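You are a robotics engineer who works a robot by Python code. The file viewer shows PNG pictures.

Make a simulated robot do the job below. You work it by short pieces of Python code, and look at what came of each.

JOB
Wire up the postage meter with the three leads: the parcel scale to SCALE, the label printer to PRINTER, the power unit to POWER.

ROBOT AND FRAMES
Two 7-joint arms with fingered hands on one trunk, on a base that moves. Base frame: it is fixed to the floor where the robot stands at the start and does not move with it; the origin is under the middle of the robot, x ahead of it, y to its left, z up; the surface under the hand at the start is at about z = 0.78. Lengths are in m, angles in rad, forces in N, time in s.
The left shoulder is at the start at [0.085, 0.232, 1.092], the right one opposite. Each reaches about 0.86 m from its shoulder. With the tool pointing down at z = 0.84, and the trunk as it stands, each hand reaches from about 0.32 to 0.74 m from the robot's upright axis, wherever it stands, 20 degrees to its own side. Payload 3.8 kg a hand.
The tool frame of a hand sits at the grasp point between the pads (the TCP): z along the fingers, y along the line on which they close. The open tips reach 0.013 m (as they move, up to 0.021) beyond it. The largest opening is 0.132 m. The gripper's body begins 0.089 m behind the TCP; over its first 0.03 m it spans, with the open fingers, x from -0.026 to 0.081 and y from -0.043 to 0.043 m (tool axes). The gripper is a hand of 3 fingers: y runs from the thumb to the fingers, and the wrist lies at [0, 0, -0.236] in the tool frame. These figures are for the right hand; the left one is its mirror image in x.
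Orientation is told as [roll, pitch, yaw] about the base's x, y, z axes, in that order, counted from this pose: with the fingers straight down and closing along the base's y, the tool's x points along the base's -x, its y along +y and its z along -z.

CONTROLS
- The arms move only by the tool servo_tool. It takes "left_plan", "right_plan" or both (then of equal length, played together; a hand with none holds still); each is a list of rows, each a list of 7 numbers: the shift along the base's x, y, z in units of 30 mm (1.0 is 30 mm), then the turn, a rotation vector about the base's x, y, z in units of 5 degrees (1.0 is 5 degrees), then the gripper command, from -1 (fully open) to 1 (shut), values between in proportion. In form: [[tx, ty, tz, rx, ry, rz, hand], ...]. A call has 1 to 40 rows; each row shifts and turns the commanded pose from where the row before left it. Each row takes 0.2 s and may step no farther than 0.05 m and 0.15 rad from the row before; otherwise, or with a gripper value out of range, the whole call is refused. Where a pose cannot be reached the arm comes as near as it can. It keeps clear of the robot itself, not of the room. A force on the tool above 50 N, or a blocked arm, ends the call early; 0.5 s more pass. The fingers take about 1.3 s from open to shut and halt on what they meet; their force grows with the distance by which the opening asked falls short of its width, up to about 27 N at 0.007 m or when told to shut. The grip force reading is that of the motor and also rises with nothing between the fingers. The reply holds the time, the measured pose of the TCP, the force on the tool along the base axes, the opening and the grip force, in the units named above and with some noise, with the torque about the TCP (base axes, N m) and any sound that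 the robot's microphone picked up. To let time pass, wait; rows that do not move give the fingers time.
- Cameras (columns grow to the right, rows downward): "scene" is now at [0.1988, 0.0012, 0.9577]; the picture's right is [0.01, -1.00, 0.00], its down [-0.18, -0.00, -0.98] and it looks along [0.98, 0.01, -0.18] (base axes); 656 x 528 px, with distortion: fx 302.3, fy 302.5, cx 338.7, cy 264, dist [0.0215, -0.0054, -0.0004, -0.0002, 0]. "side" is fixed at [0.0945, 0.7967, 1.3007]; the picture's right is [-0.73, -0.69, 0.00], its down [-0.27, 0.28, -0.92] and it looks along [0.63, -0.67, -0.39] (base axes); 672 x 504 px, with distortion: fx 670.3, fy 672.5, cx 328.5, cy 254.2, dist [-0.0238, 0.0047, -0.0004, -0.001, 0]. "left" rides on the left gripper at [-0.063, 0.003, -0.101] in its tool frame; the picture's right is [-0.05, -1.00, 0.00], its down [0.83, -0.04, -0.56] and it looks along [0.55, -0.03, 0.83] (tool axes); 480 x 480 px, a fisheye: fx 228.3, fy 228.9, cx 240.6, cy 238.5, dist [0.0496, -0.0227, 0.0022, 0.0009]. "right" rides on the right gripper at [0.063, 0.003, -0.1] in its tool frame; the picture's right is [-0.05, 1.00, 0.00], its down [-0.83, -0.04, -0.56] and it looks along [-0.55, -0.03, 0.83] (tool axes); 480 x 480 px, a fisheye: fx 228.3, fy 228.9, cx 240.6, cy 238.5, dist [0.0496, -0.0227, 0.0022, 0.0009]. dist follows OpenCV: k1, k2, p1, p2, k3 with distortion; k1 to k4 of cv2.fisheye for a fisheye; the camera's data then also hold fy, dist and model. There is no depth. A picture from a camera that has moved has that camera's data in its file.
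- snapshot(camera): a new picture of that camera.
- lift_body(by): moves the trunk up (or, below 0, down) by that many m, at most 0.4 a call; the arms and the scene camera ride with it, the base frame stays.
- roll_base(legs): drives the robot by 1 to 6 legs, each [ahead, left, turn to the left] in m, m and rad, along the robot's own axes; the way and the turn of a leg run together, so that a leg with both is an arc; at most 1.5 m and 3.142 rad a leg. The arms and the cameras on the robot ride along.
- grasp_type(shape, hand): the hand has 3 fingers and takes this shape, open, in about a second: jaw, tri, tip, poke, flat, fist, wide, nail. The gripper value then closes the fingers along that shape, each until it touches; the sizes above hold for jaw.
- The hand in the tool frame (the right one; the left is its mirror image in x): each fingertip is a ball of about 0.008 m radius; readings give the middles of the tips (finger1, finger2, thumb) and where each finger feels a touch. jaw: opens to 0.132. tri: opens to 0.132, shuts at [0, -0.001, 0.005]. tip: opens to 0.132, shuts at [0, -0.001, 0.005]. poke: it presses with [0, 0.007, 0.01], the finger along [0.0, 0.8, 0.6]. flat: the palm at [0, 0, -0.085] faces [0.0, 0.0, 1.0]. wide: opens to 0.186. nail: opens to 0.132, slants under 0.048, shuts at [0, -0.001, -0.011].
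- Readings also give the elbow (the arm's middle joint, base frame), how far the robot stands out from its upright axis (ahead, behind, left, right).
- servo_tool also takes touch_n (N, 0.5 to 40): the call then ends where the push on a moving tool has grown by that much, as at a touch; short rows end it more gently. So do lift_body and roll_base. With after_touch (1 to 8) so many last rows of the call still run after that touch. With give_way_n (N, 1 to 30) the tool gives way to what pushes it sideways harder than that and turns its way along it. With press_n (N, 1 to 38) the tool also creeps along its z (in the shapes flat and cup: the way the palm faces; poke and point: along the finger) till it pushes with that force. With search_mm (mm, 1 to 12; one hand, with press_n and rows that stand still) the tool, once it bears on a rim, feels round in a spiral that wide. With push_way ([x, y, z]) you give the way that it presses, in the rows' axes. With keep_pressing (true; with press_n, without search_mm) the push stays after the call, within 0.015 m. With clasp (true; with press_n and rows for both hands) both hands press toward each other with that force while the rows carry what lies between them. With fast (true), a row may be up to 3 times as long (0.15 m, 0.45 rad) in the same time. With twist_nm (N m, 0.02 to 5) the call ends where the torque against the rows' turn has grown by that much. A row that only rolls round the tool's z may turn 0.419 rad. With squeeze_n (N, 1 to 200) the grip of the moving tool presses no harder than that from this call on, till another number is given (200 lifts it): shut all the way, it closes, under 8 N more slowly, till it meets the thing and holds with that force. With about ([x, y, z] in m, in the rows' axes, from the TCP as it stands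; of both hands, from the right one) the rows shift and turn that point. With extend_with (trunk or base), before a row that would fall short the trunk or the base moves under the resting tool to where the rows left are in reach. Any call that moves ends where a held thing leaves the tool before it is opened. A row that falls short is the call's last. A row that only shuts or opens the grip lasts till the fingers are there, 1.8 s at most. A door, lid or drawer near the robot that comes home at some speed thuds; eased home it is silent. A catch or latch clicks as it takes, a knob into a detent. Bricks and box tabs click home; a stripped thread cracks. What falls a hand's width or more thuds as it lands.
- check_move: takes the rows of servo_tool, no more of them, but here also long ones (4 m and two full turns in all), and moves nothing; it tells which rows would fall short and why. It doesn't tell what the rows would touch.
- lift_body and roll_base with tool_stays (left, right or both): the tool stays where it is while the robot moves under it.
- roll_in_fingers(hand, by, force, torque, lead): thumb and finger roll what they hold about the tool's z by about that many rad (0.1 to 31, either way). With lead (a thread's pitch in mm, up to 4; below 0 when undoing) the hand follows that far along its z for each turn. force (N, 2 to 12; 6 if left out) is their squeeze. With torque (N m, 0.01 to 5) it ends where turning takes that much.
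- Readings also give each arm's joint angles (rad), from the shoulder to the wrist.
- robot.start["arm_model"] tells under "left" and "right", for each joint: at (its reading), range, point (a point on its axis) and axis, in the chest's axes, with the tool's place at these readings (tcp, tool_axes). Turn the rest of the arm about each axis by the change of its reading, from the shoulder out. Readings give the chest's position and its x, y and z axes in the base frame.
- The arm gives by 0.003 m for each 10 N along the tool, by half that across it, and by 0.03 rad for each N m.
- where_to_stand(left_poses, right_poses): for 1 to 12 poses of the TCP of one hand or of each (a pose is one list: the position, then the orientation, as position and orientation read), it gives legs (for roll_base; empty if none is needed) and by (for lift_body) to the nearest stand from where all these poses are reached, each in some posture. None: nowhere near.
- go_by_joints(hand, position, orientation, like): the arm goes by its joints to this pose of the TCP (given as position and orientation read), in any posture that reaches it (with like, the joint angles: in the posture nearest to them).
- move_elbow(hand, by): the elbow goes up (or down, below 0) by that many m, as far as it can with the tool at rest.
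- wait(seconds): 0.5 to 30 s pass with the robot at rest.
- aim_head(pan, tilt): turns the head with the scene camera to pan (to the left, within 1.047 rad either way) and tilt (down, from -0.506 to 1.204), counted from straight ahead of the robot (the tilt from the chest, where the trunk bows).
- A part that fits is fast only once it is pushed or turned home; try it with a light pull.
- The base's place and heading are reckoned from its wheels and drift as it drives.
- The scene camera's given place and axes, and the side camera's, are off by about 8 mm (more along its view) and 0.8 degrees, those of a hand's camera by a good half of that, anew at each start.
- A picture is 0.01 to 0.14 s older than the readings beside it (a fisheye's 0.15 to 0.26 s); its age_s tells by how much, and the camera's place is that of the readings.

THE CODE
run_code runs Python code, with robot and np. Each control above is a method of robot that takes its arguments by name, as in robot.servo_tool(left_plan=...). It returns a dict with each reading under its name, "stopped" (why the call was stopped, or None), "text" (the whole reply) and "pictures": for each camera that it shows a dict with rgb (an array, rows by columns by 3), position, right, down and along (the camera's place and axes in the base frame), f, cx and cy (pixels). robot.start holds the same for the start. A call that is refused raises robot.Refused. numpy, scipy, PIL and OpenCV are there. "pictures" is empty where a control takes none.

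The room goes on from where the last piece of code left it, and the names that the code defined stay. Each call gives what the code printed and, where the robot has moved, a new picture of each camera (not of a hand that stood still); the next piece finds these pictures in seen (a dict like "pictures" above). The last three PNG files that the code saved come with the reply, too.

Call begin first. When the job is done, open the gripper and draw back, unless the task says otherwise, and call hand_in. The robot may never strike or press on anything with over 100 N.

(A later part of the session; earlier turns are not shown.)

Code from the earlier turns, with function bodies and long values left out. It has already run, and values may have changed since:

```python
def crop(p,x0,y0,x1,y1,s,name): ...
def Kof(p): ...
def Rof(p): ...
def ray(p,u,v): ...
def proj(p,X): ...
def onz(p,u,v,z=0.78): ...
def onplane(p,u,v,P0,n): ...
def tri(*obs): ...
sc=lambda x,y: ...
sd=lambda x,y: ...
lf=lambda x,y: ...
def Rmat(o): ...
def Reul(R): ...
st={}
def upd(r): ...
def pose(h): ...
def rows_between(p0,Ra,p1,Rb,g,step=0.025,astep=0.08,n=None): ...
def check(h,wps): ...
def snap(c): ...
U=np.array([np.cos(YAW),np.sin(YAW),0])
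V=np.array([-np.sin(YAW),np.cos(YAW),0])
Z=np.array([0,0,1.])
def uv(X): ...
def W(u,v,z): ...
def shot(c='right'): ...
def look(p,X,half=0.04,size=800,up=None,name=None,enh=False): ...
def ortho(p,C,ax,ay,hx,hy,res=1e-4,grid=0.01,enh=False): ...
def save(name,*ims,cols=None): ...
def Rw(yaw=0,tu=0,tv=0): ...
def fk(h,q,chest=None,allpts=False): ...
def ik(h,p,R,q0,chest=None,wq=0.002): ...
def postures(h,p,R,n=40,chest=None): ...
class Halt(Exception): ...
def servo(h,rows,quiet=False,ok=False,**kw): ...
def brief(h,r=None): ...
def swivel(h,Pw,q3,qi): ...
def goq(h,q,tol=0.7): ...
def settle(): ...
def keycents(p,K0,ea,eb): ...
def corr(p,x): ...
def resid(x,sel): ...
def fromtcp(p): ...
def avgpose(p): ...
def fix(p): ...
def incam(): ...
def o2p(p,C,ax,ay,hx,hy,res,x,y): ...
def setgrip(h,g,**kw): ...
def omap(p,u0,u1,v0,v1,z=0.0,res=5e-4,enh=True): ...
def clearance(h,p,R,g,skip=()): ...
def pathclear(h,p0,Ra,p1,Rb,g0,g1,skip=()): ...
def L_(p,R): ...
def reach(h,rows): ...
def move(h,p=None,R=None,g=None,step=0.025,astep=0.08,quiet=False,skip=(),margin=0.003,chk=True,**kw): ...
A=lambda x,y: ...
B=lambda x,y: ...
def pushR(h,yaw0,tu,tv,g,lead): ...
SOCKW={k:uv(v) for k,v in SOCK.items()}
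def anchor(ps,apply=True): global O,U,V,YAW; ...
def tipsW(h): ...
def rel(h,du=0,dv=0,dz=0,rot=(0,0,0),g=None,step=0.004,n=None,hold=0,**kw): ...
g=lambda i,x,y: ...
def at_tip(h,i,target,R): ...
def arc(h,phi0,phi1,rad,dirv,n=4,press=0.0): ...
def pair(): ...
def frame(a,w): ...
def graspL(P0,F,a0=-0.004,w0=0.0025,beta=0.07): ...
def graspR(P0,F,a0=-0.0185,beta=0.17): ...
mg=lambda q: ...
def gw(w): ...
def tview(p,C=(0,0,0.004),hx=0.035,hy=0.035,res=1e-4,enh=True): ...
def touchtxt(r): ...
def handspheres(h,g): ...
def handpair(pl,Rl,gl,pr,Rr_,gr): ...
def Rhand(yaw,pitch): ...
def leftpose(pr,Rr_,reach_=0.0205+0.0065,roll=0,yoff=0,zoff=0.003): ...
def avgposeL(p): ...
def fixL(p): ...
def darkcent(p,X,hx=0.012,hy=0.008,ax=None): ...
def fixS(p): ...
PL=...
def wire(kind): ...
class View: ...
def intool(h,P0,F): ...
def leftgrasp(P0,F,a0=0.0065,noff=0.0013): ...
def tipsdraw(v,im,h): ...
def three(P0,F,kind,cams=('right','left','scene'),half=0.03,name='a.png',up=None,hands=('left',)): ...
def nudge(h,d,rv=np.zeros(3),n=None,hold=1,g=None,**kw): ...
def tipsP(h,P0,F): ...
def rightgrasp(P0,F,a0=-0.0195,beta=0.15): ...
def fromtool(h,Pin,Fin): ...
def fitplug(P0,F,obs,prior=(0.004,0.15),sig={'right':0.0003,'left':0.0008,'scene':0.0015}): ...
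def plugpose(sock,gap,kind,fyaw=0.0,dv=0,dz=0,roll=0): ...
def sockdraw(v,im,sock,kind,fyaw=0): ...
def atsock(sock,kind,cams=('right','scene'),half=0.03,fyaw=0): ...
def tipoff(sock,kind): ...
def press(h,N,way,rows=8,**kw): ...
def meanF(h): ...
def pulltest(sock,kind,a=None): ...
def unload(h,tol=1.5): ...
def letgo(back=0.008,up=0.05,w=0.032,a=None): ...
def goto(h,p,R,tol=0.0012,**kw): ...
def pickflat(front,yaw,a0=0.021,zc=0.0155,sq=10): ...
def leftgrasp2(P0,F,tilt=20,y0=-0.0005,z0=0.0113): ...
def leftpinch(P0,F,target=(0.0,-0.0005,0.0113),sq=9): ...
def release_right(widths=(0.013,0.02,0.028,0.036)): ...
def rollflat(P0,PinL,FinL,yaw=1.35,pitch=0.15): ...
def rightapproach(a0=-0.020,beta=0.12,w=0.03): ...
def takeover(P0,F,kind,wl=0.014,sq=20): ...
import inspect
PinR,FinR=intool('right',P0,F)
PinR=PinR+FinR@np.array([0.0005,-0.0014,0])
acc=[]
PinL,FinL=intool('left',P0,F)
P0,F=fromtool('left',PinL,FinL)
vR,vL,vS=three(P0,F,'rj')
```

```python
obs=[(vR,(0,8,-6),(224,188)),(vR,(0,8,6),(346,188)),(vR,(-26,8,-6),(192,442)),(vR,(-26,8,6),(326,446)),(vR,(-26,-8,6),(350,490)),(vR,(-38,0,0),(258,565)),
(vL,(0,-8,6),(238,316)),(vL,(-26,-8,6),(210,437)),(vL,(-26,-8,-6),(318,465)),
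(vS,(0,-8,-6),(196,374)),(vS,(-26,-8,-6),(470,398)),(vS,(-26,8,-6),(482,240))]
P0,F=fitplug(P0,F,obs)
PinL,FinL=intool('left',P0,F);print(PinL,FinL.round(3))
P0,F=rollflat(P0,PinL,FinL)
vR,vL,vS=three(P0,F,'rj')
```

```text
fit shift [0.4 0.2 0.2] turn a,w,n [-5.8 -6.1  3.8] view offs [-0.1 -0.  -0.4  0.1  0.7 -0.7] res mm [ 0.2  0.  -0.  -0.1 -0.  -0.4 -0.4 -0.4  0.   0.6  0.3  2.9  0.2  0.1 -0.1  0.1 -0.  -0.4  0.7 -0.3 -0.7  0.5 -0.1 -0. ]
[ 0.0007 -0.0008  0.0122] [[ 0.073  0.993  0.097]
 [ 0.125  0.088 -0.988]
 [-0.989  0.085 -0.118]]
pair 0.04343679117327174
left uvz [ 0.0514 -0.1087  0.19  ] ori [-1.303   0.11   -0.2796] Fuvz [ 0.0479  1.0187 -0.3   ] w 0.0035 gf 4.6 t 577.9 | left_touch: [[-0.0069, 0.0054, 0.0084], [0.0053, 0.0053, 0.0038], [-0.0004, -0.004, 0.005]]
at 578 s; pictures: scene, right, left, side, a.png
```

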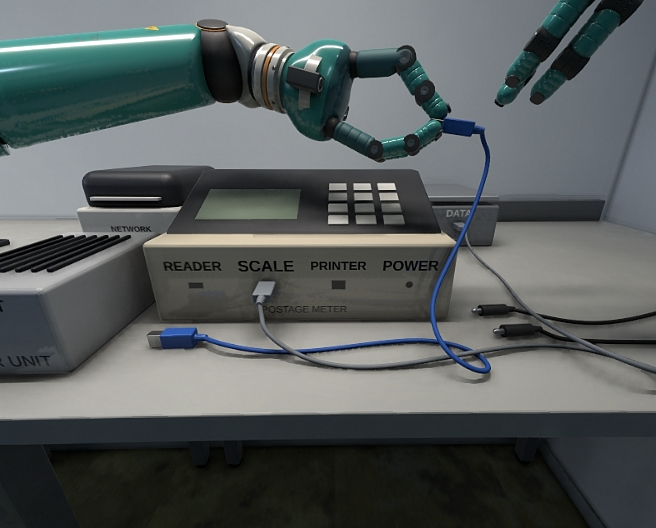

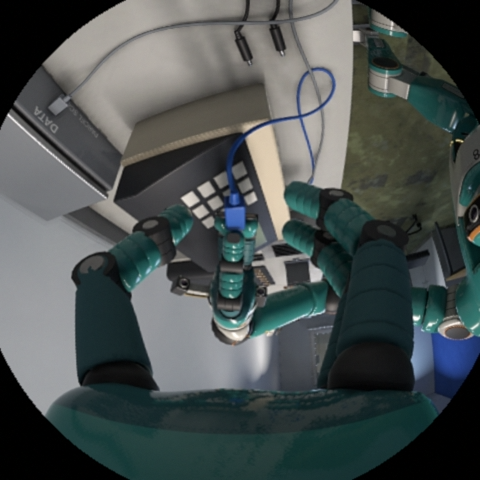

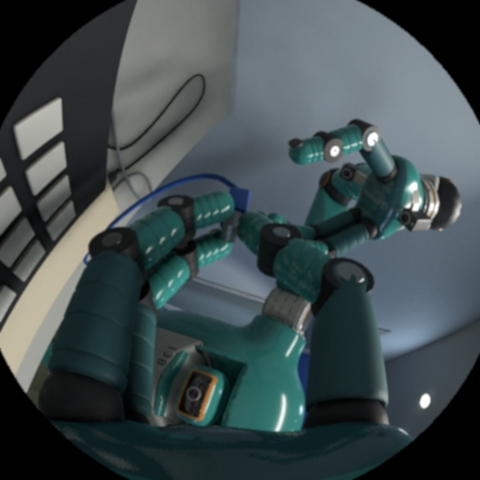

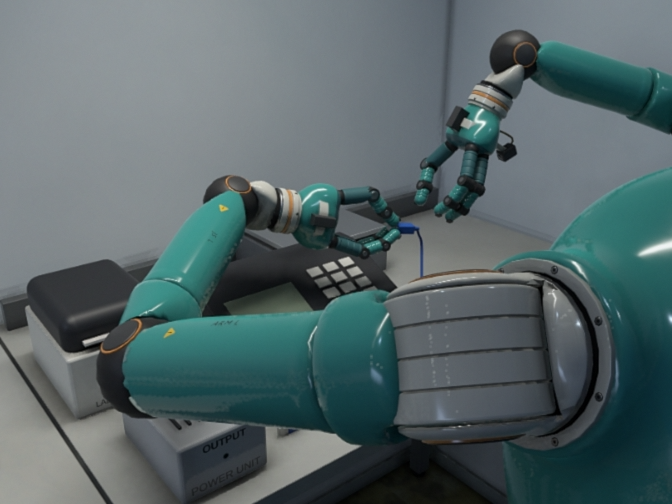

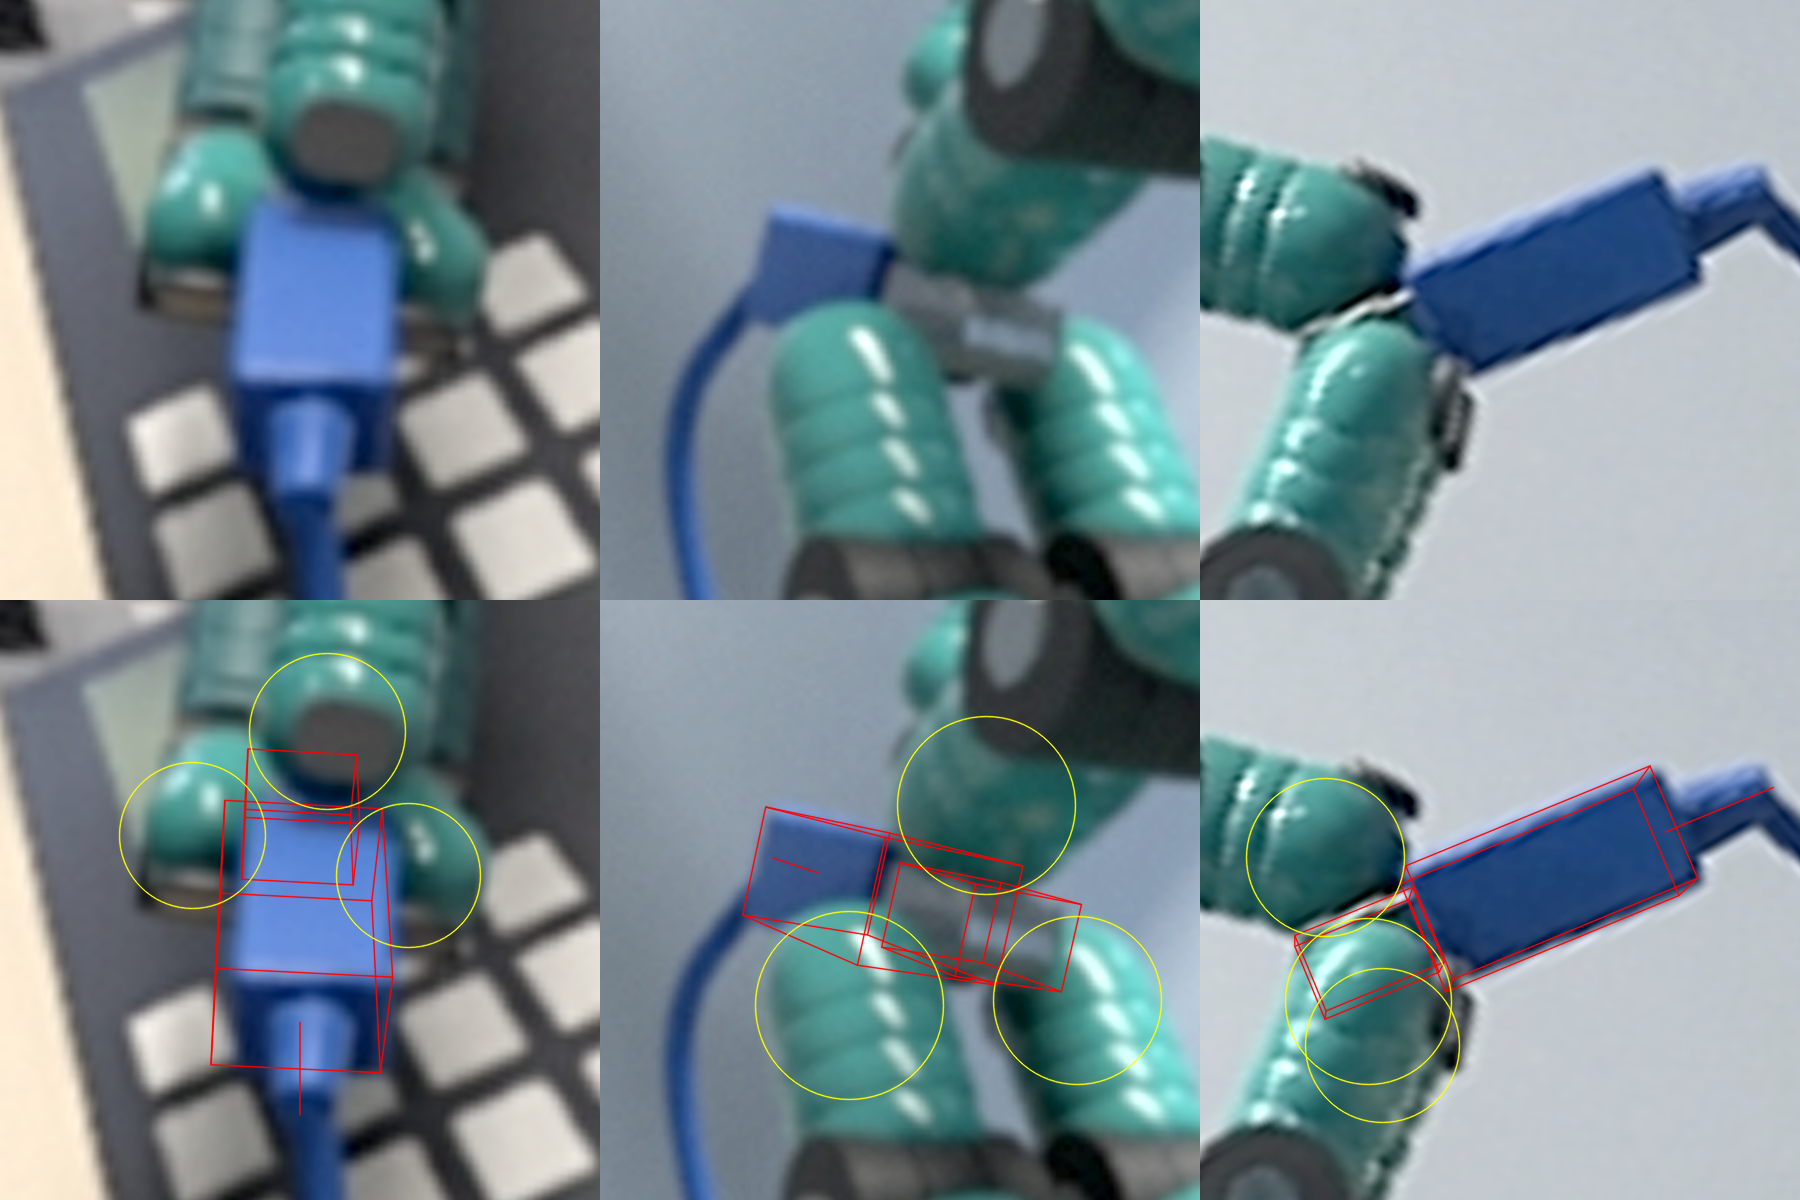

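```python
obs=[(vR,(-26,8,6),(230,378)),(vR,(-26,-8,6),(398,382)),(vR,(0,8,6),(246,202)),(vR,(0,-8,6),(394,206)),(vR,(-26,-8,-6),(387,474)),(vR,(-26,8,-6),(235,469)),
(vS,(-26,8,-6),(500,280)),(vS,(0,8,-6),(272,378)),(vS,(-26,8,6),(458,174)),(vS,(0,8,6),(218,280)),(vL,(-26,-8,6),(172,207)),(vL,(-26,-8,-6),(146,318)),(vL,(0,-8,6),(296,238))]
P0,F=fitplug(P0,F,obs)
PinL,FinL=intool('left',P0,F)
P0,F=rightapproach(a0=-0.0185,beta=0.12,w=0.032)
vR,vL,vS=three(P0,F,'rj',hands=('right',))
```

```text
fit shift [ 0.4 -1.3 -0.5] turn a,w,n [-1.7 -0.5  0. ] view offs [ 0.1  0.   1.1 -0.6  1.6 -0.1] res mm [-0.1 -0.4  0.7 -0.3 -0.9  0.3 -0.   0.3  0.9 -0.  -0.8  0.   0.6  0.4 -1.   0.5  0.2 -0.2 -0.2 -1.1  0.   0.2  0.1 -0.1 -0.4 -0.1]
right uvz [ 0.0441 -0.1387  0.186 ] ori [-0.031  -0.28    1.3504] Fuvz [ 0.4465 -0.9438  0.4   ] w 0.0323 gf 0.0 t 584.3 | left_mean force: [0.25, 0.22, -0.22] | left_touch: [[-0.007, 0.0048, 0.0066], [0.005, 0.0058, 0.0044], [-0.0006, -0.0031, 0.0047]] | right_mean force: [-0.39, -0.19, 0.03]
[[-30.6, 23.1, -5.0], [-7.2, 24.2, -2.3], [-19.2, -24.9, -2.6]]
at 584 s; pictures: scene, right, side, a.png
```

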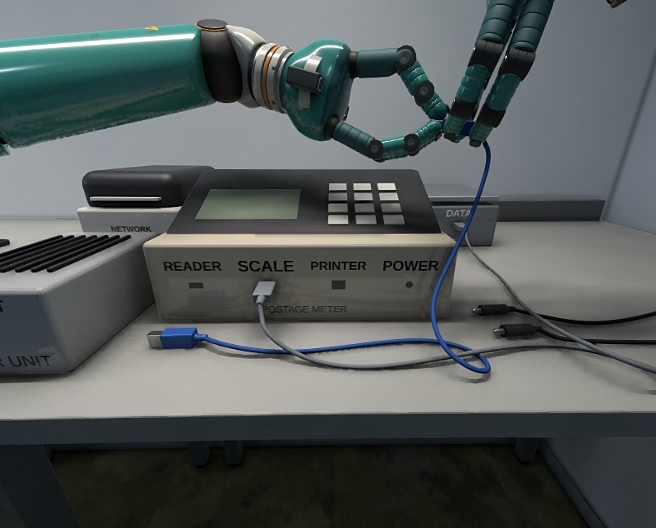

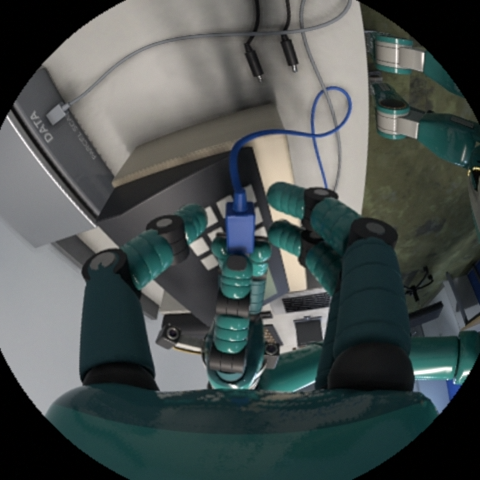

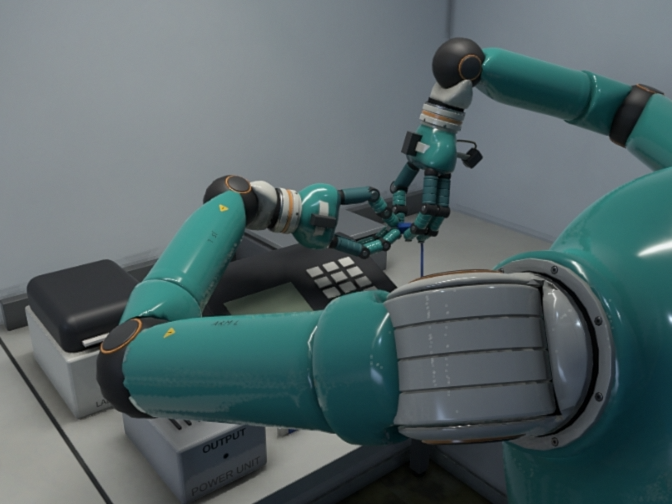

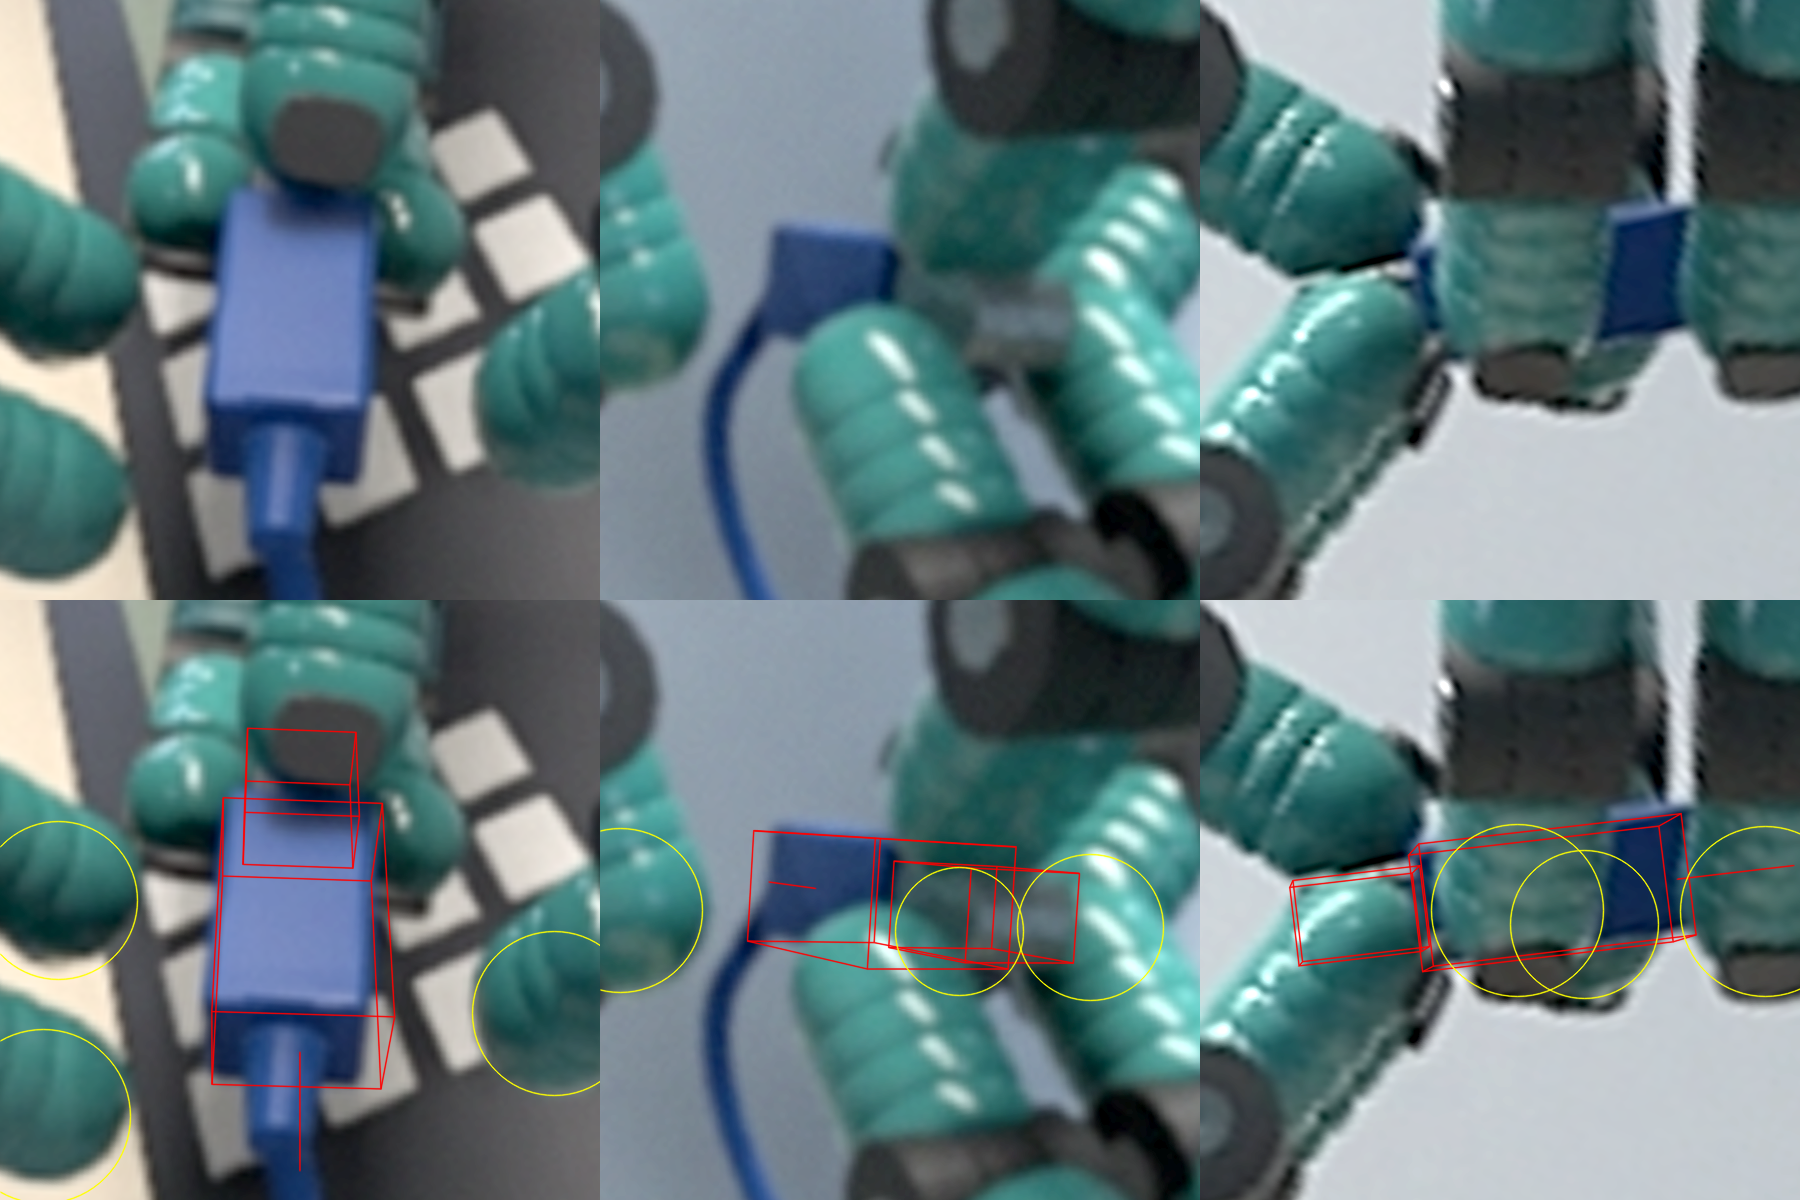

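```python
r=nudge('right',F@np.array([0.0003,0.0006,0.002]),hold=3,quiet=True)
P0,F=fromtool('left',PinL,FinL);print(tipsP('right',P0,F),st['right_fingertips'])
vR,vL,vS=takeover(P0,F,'rj',wl=0.018)
```

```text
[[-30.1, 23.9, -2.9], [-6.8, 25.0, -0.2], [-18.8, -24.0, -0.5]] [[0.0118, 0.0228, 0.0055], [-0.0117, 0.024, 0.0056], [0.0001, -0.0251, 0.0046]]
right uvz [ 0.0432 -0.1386  0.1881] ori [-0.027  -0.279   1.3494] Fuvz [-0.4194 -0.5693  1.    ] w 0.0112 gf 6.9 t 587.9 | left_mean force: [0.44, 0.97, 0.12] | left_touch: [[-0.0062, 0.005, 0.0066], [0.0077, 0.0057, 0.0083], [-0.0007, -0.0038, 0.0048]] | right_mean force: [-0.57, -1.02, 0.06] | right_touch: [[0.0077, 0.0105, 0.0047], [-0.013, 0.0098, 0.0062], [0.0002, -0.0064, 0.0042]]
[[-30.8, 15.5, -2.2], [-7.4, 16.2, 0.8], [-19.5, -11.1, -0.4]]
right uvz [ 0.0433 -0.1384  0.1879] ori [-0.028  -0.28    1.3514] Fuvz [-1.0426 -0.4615 -0.7   ] w 0.0105 gf 19.7 t 592.8 | left_mean force: [-0.11, -0.14, 0.05] | right_mean force: [-0.05, -0.01, -0.47] | right_touch: [[0.0101, 0.0091, 0.0032], [-0.0113, 0.0098, 0.0035], [-0.001, -0.005, 0.0032]]
[[-30.4, 13.6, -1.9], [-6.6, 12.8, 1.3], [-19.1, -8.9, 1.2]] [[0.0118, 0.0125, 0.0043], [-0.0122, 0.0117, 0.004], [0.0002, -0.01, 0.0026]]
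at 593 s; pictures: scene, right, left, side, a.png
```

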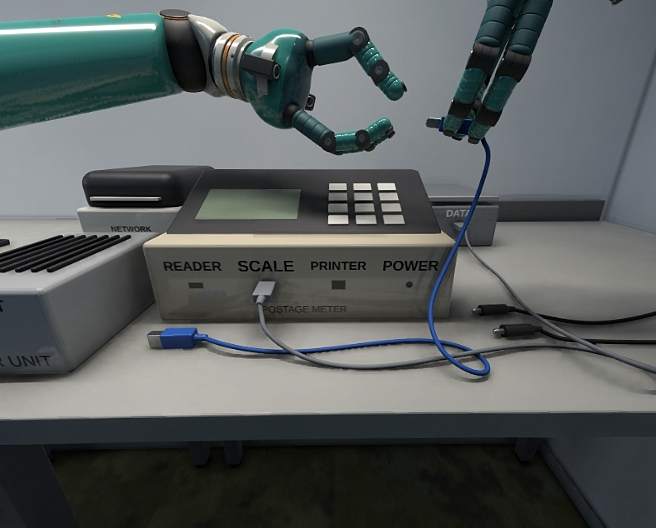

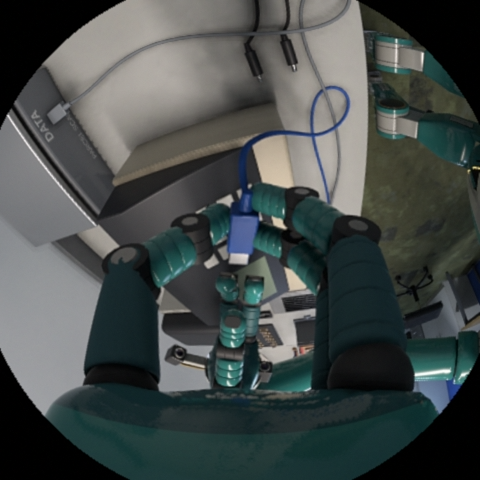

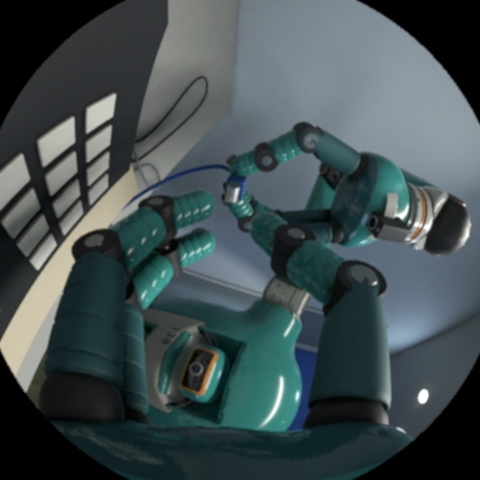

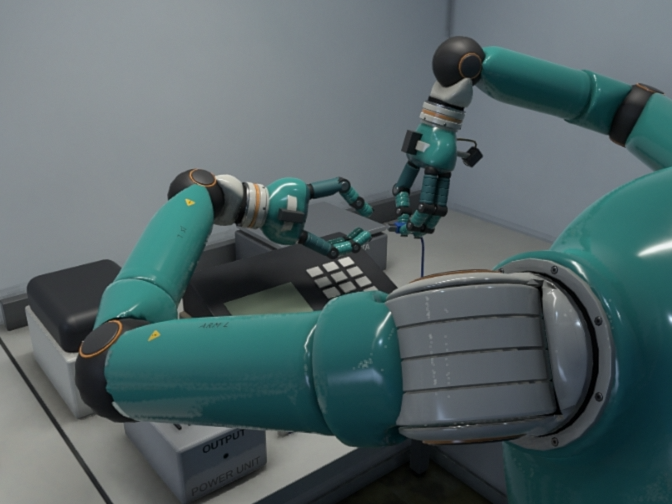

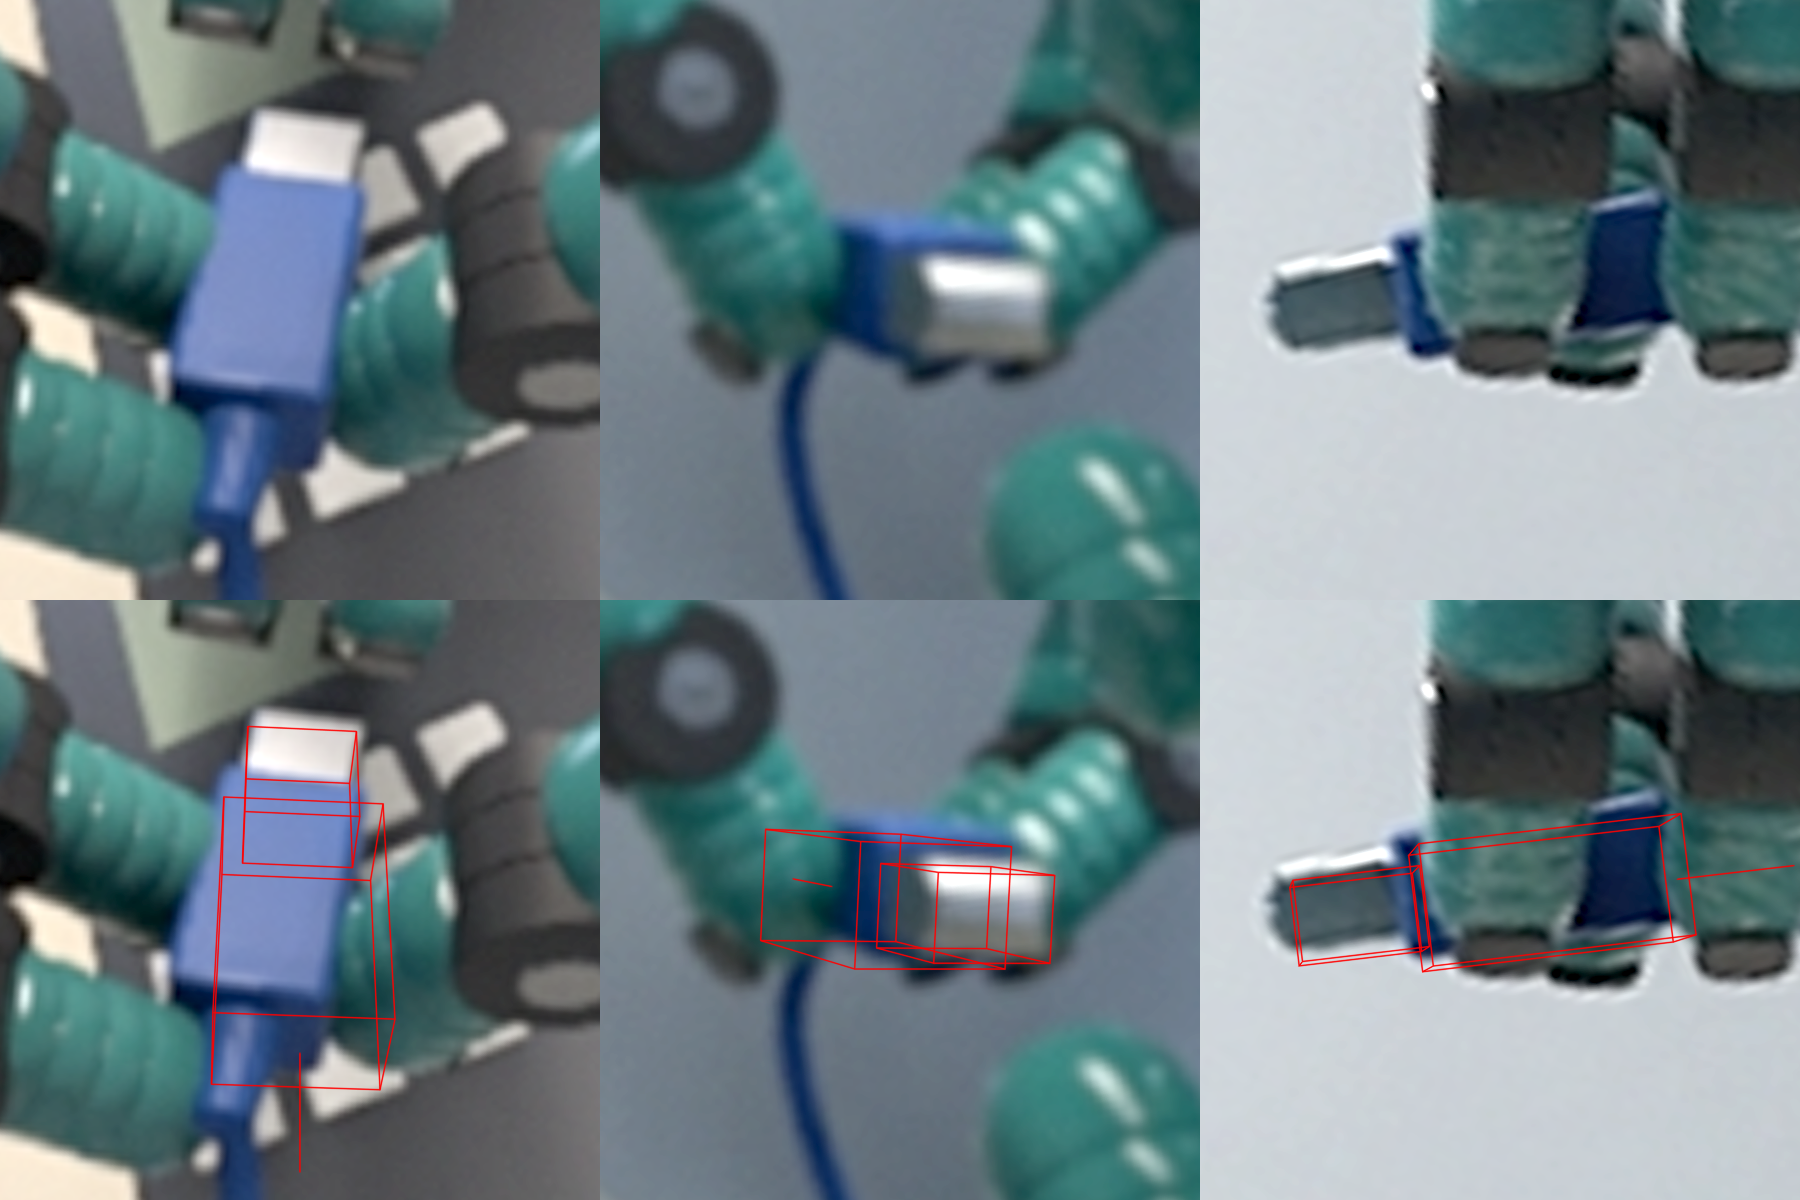

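```python
obs=[(vR,(0,8,6),(220,168)),(vR,(0,-8,6),(362,184)),(vR,(-26,8,6),(170,378)),(vR,(-26,-8,6),(328,398)),(vR,(11,5.85,4),(254,114)),(vR,(11,-5.85,4),(364,122)),(vR,(-26,-8,-6),(314,470)),(vR,(-38,0,0),(222,520)),
(vL,(0,-8,6),(280,226)),(vL,(0,-8,-6),(275,355)),(vL,(12.5,-5.85,0),(325,305)),(vL,(12.5,5.85,0),(448,310)),
(vS,(10.5,5.85,4),(78,274)),(vS,(10.5,5.85,-4),(88,349)),(vS,(0,8,6),(196,240)),(vS,(0,8,-6),(212,357)),(vS,(-26,8,6),(462,200))]
P0,F=fitplug(P0,F,obs)
PinR,FinR=intool('right',P0,F);print(PinR,FinR.round(3),tipsP('right',P0,F))
save('a.png',*[v.drawn(P0,F,'rj') for v in (vR,vL,vS)])
pl,Rl=pose('left')
r=move('left',pl+Z*0.06+V*0.08,Rl,quiet=True)
r=move('left',W(0.06,0.2,0.30),Rw(1.0,-0.8,0),quiet=True)
r=move('left',W(0.05,0.33,0.30),Rw(0,-0.2,0))
print({k:st[k] for k in st if 'base' in k or 'chest' in k or 'stand' in k})
```

```text
fit shift [2.1 1.  0.9] turn a,w,n [-2.   0.2 -9.1] view offs [-0.  -0.1 -0.1 -0.2  0.9 -0.4] res mm [-0.6 -0.1  0.9  0.4 -1.4 -0.8  0.6 -0.1  0.1 -0.2 -0.2  0.4  1.4 -0.  -0.3  1.6 -0.4  0.1 -1.  -0.   0.5 -0.2  0.8  0.2  1.3 -0.4  1.3  0.2 -0.4 -0.4 -0.4
  0.2 -0.4  0.2]
[-0.0208 -0.0001  0.0054] [[-0.98  -0.153 -0.127]
 [-0.158  0.987  0.033]
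 [ 0.121  0.052 -0.991]] [[-34.1, 7.4, -2.6], [-10.5, 10.3, 0.7], [-19.3, -13.1, -0.2]]
left uvz [0.0484 0.3283 0.3   ] ori [-0.198   0.001  -0.0026] Fuvz [ 0.4255 -0.1378  0.2   ] w 0.0196 gf 0.1 t 601.3 | right_touch: [[0.0096, 0.0092, 0.0028], [-0.0109, 0.0093, 0.0046], [-0.0013, -0.0048, 0.0029]]
{'stands out': [0.589, 0.28, 0.56, 0.502], 'chest position': [0.214, 0.236, 1.0773], 'chest axes': [[0.8862, -0.1271, -0.4455], [0.142, 0.9899, 0.0], [0.441, -0.0633, 0.8953]]}
at 601 s; pictures: scene, left, side, a.png
```

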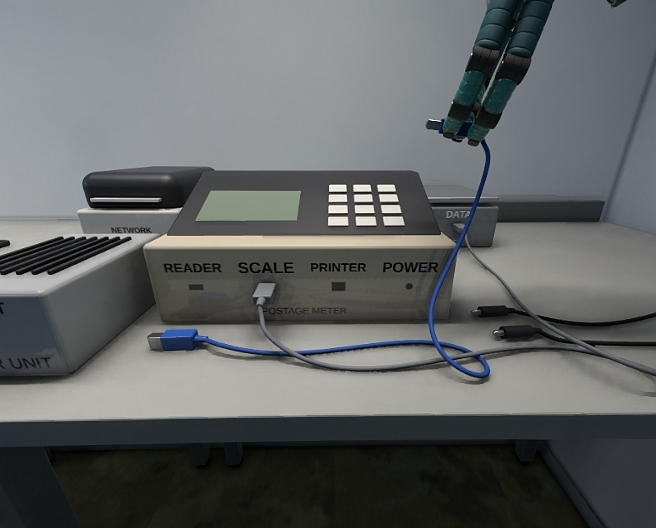

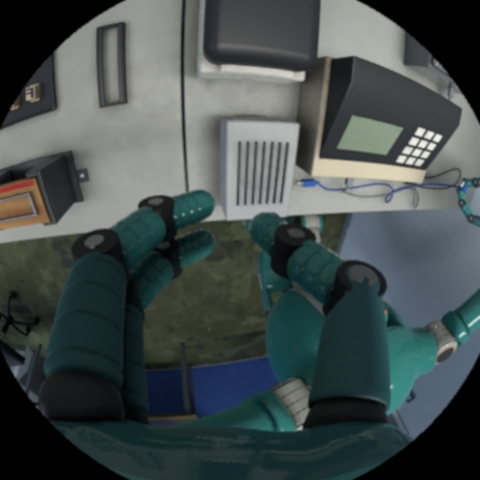

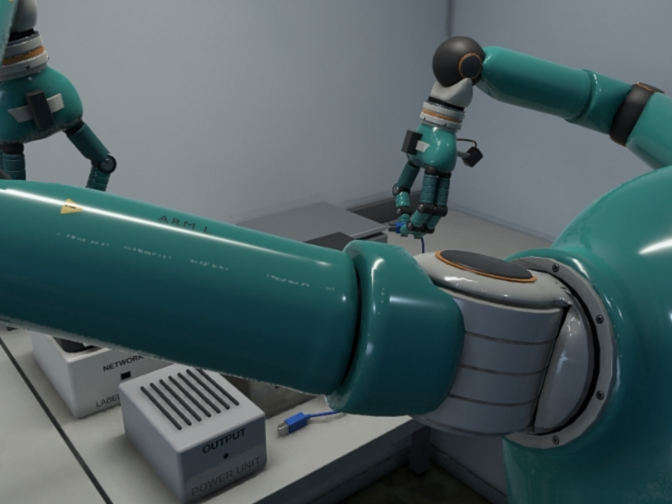

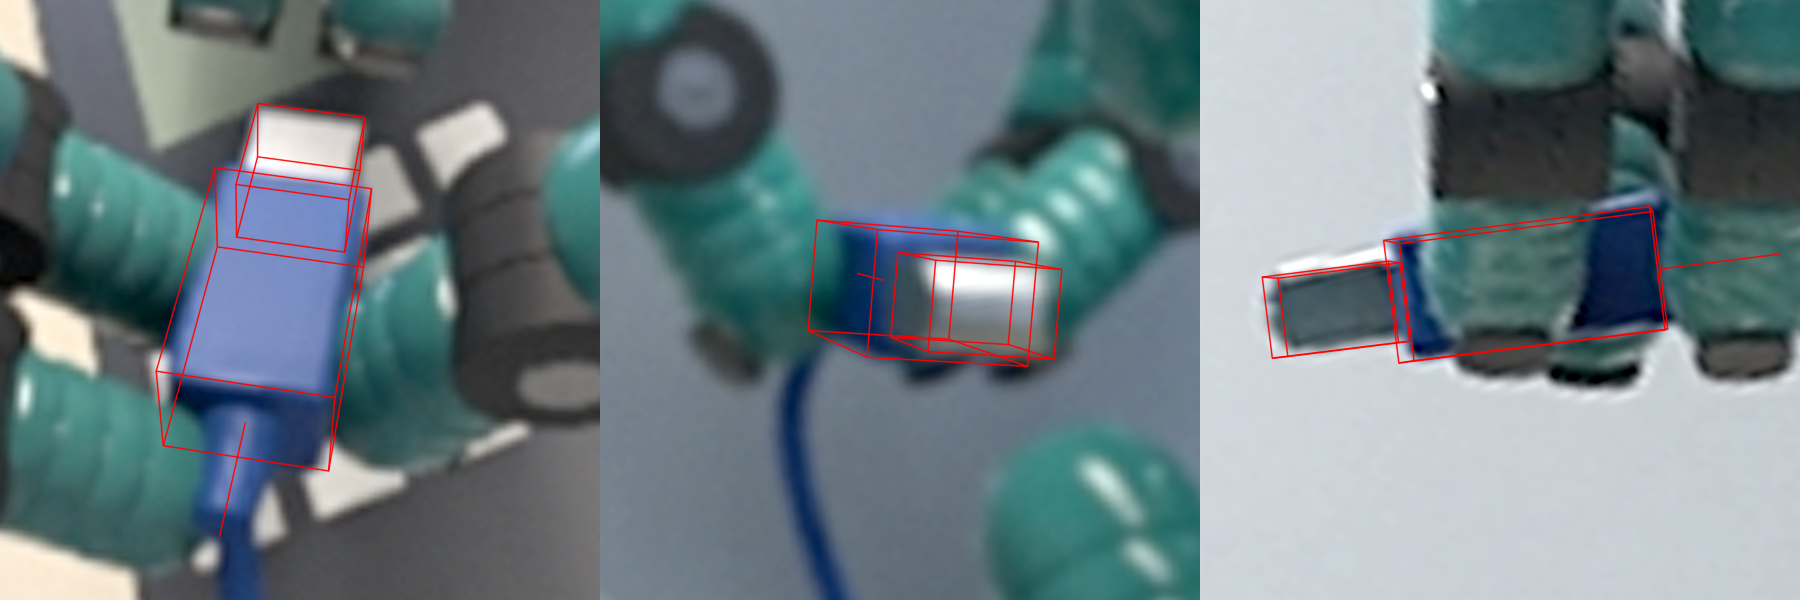

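```python
PL['rj']['bw']=0.015
r=move('right',W(-0.03,-0.08,0.19),Rhand(1.35,0.2),step=0.015,quiet=True)
r=move('right',W(-0.04,0.05,0.17),Rw(0.7,0,-0.1),step=0.015)
print(st['left_elbow'],uv(np.array(st['left_elbow'])),uv(np.array(st['right_elbow'])))
SOCKW['network']=np.array([0.17,0.265,0.04])
pt,Rt=plugpose(SOCKW['network'],0.0,'rj');print(uv(pt))
for du,dv in [(0,0.15),(0.05,0.15),(0.08,0.15),(0,0.25),(0.05,0.22),(0.08,0.2)]:
    print(du,dv,reach('right',rows_between(*pose('right'),pt-U*du-V*dv+U*0.02,Rt,1.0,0.025,0.08)).split('\n')[0][:200])
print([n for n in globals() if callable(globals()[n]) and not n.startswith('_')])
```

```text
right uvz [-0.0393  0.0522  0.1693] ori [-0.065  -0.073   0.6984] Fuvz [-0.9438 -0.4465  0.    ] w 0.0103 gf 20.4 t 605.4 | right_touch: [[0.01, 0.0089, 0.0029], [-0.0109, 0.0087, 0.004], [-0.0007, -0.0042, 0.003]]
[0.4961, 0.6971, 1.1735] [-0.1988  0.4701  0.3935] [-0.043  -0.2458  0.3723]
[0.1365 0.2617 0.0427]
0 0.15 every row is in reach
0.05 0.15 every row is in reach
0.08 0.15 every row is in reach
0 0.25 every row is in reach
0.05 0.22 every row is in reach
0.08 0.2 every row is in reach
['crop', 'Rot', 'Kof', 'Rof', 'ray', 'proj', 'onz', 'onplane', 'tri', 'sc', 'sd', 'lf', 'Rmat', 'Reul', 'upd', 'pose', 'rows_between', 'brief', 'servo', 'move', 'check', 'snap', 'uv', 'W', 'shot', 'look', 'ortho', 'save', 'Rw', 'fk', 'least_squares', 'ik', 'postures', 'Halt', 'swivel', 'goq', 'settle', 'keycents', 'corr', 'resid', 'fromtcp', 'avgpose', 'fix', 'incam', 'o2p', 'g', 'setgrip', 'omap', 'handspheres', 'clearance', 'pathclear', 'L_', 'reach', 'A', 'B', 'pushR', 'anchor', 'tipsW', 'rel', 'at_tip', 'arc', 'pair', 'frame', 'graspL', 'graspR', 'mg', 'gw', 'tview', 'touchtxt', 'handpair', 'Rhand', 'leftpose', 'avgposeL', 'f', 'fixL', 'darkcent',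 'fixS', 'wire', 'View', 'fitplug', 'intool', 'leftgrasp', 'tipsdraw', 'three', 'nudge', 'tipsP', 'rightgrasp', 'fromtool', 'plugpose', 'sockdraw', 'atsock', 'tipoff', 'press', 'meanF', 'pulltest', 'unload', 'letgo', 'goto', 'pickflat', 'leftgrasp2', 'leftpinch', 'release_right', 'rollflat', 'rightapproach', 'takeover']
at 605 s; pictures: scene, right, side
```

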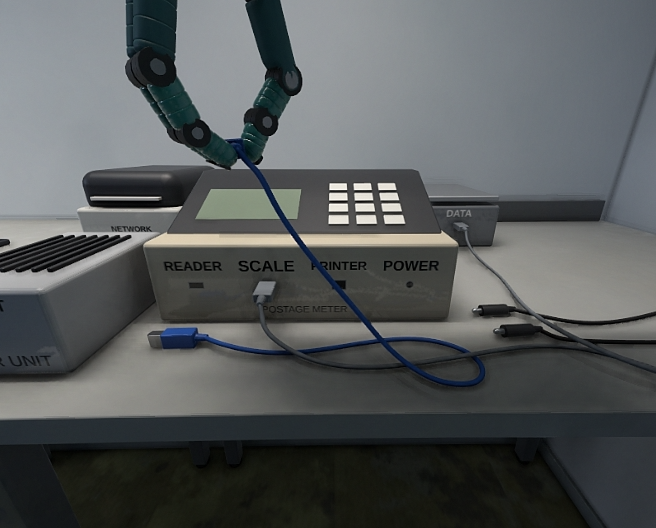

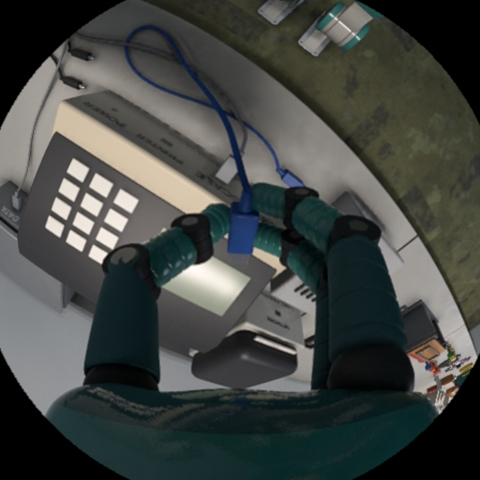

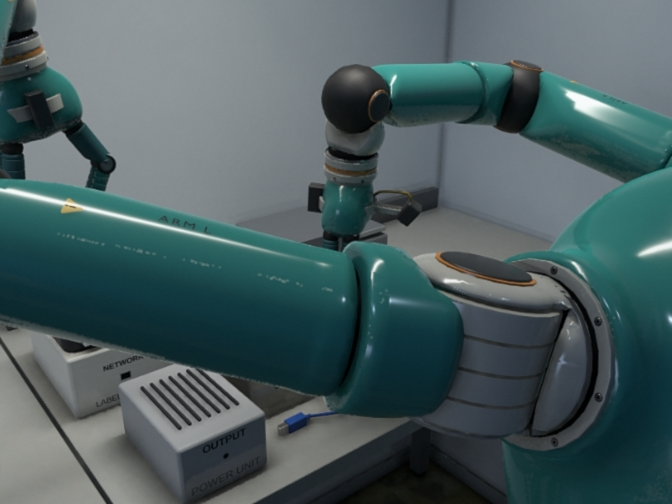

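```python
r=move('left',W(0.03,0.27,0.40),Rw(0,-0.2,0))
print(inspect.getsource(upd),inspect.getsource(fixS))
r=robot.roll_base(legs=[[0,0.2,0]]);upd(r);print(r['text'][:1500])
```

```text
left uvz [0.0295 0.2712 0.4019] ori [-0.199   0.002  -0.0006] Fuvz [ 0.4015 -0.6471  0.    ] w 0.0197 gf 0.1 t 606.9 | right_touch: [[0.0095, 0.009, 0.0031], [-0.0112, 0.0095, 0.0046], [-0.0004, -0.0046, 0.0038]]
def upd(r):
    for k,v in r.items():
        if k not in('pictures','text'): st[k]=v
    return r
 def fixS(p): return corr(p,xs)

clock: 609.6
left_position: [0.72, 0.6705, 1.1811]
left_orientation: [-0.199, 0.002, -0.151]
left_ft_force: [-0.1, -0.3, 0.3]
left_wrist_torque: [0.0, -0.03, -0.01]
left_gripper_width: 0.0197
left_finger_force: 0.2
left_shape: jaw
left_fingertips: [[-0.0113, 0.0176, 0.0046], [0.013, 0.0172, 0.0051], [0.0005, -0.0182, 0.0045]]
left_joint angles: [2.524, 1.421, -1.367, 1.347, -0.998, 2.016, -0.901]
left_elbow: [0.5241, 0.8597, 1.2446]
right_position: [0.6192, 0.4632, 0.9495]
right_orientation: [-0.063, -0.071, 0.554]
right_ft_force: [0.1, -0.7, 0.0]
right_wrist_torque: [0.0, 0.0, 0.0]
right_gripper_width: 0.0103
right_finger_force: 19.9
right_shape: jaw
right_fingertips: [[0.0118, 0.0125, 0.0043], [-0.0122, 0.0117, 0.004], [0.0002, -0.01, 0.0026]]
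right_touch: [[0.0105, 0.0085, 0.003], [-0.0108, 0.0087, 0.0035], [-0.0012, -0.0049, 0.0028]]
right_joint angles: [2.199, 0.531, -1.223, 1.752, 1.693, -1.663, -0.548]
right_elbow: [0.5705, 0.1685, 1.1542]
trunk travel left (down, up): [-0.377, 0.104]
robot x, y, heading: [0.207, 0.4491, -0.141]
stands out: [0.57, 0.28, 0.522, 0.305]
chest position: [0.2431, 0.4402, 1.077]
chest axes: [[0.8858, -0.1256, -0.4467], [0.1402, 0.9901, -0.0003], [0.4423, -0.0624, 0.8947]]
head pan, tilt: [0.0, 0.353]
at 610 s; pictures: scene, right, left, side
```

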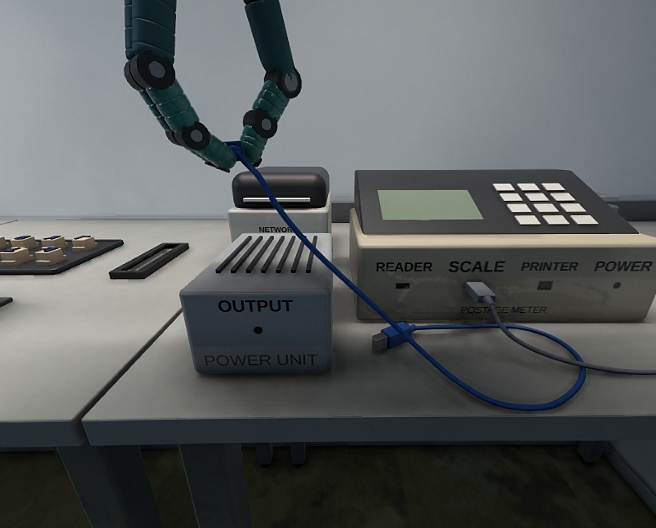

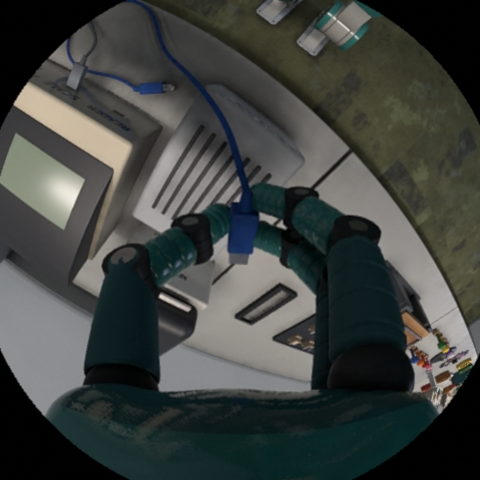

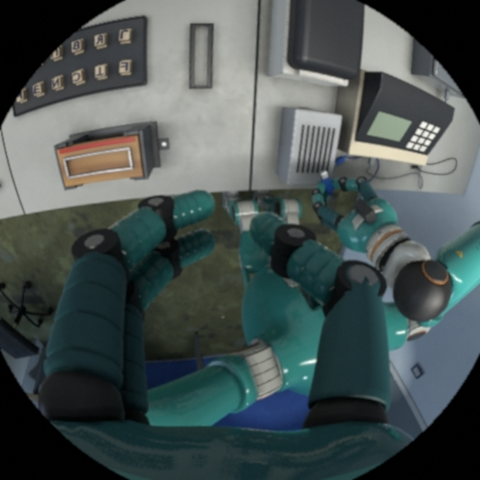

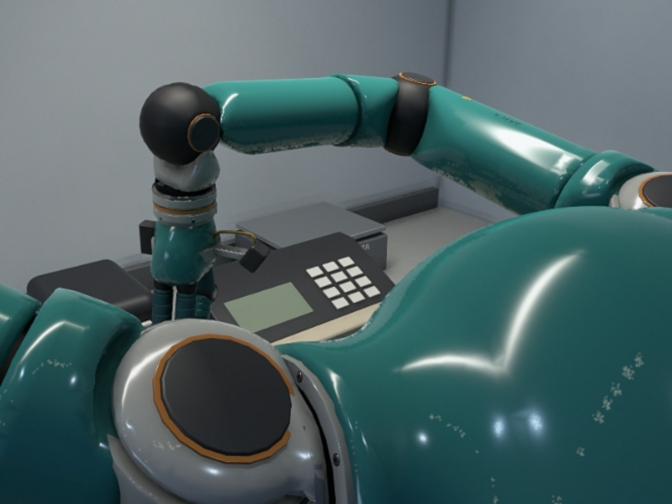

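```python
ps=[]
for p_,R_ in [(W(0.02,0.10,0.19),Rw(0.3)),(W(0.0,0.19,0.15),Rw(0.35)),(W(0.02,0.265,0.13),Rw(0.0)),(W(0.06,0.33,0.14),Rw(-0.5)),(W(0.08,0.265,0.115),Rw(0.0,0,-0.1))]:
    r=move('right',p_,R_,step=0.015,quiet=True);settle();ps.append(fix(shot()))
save('b.png',*[p['rgb'] for p in ps],cols=3)
try: anchor(ps[:2],apply=False)
except Exception as e: print(e)
C=W(0.15,0.265,0.045)
save('a.png',*[ortho(p,C,-V,Z,0.08,0.055,res=2.5e-4) for p in ps[1:]],cols=2)
```

```text
code21:12: RuntimeWarning: invalid value encountered in divide
  m=np.clip((w-lo)/(hi-lo)*3-0.8,0,1);yy,xx=np.mgrid[-hy:hy+1,-hx:hx+1]
cannot convert float NaN to integer
at 623 s; pictures: scene, right, side, b.png, a.png
```

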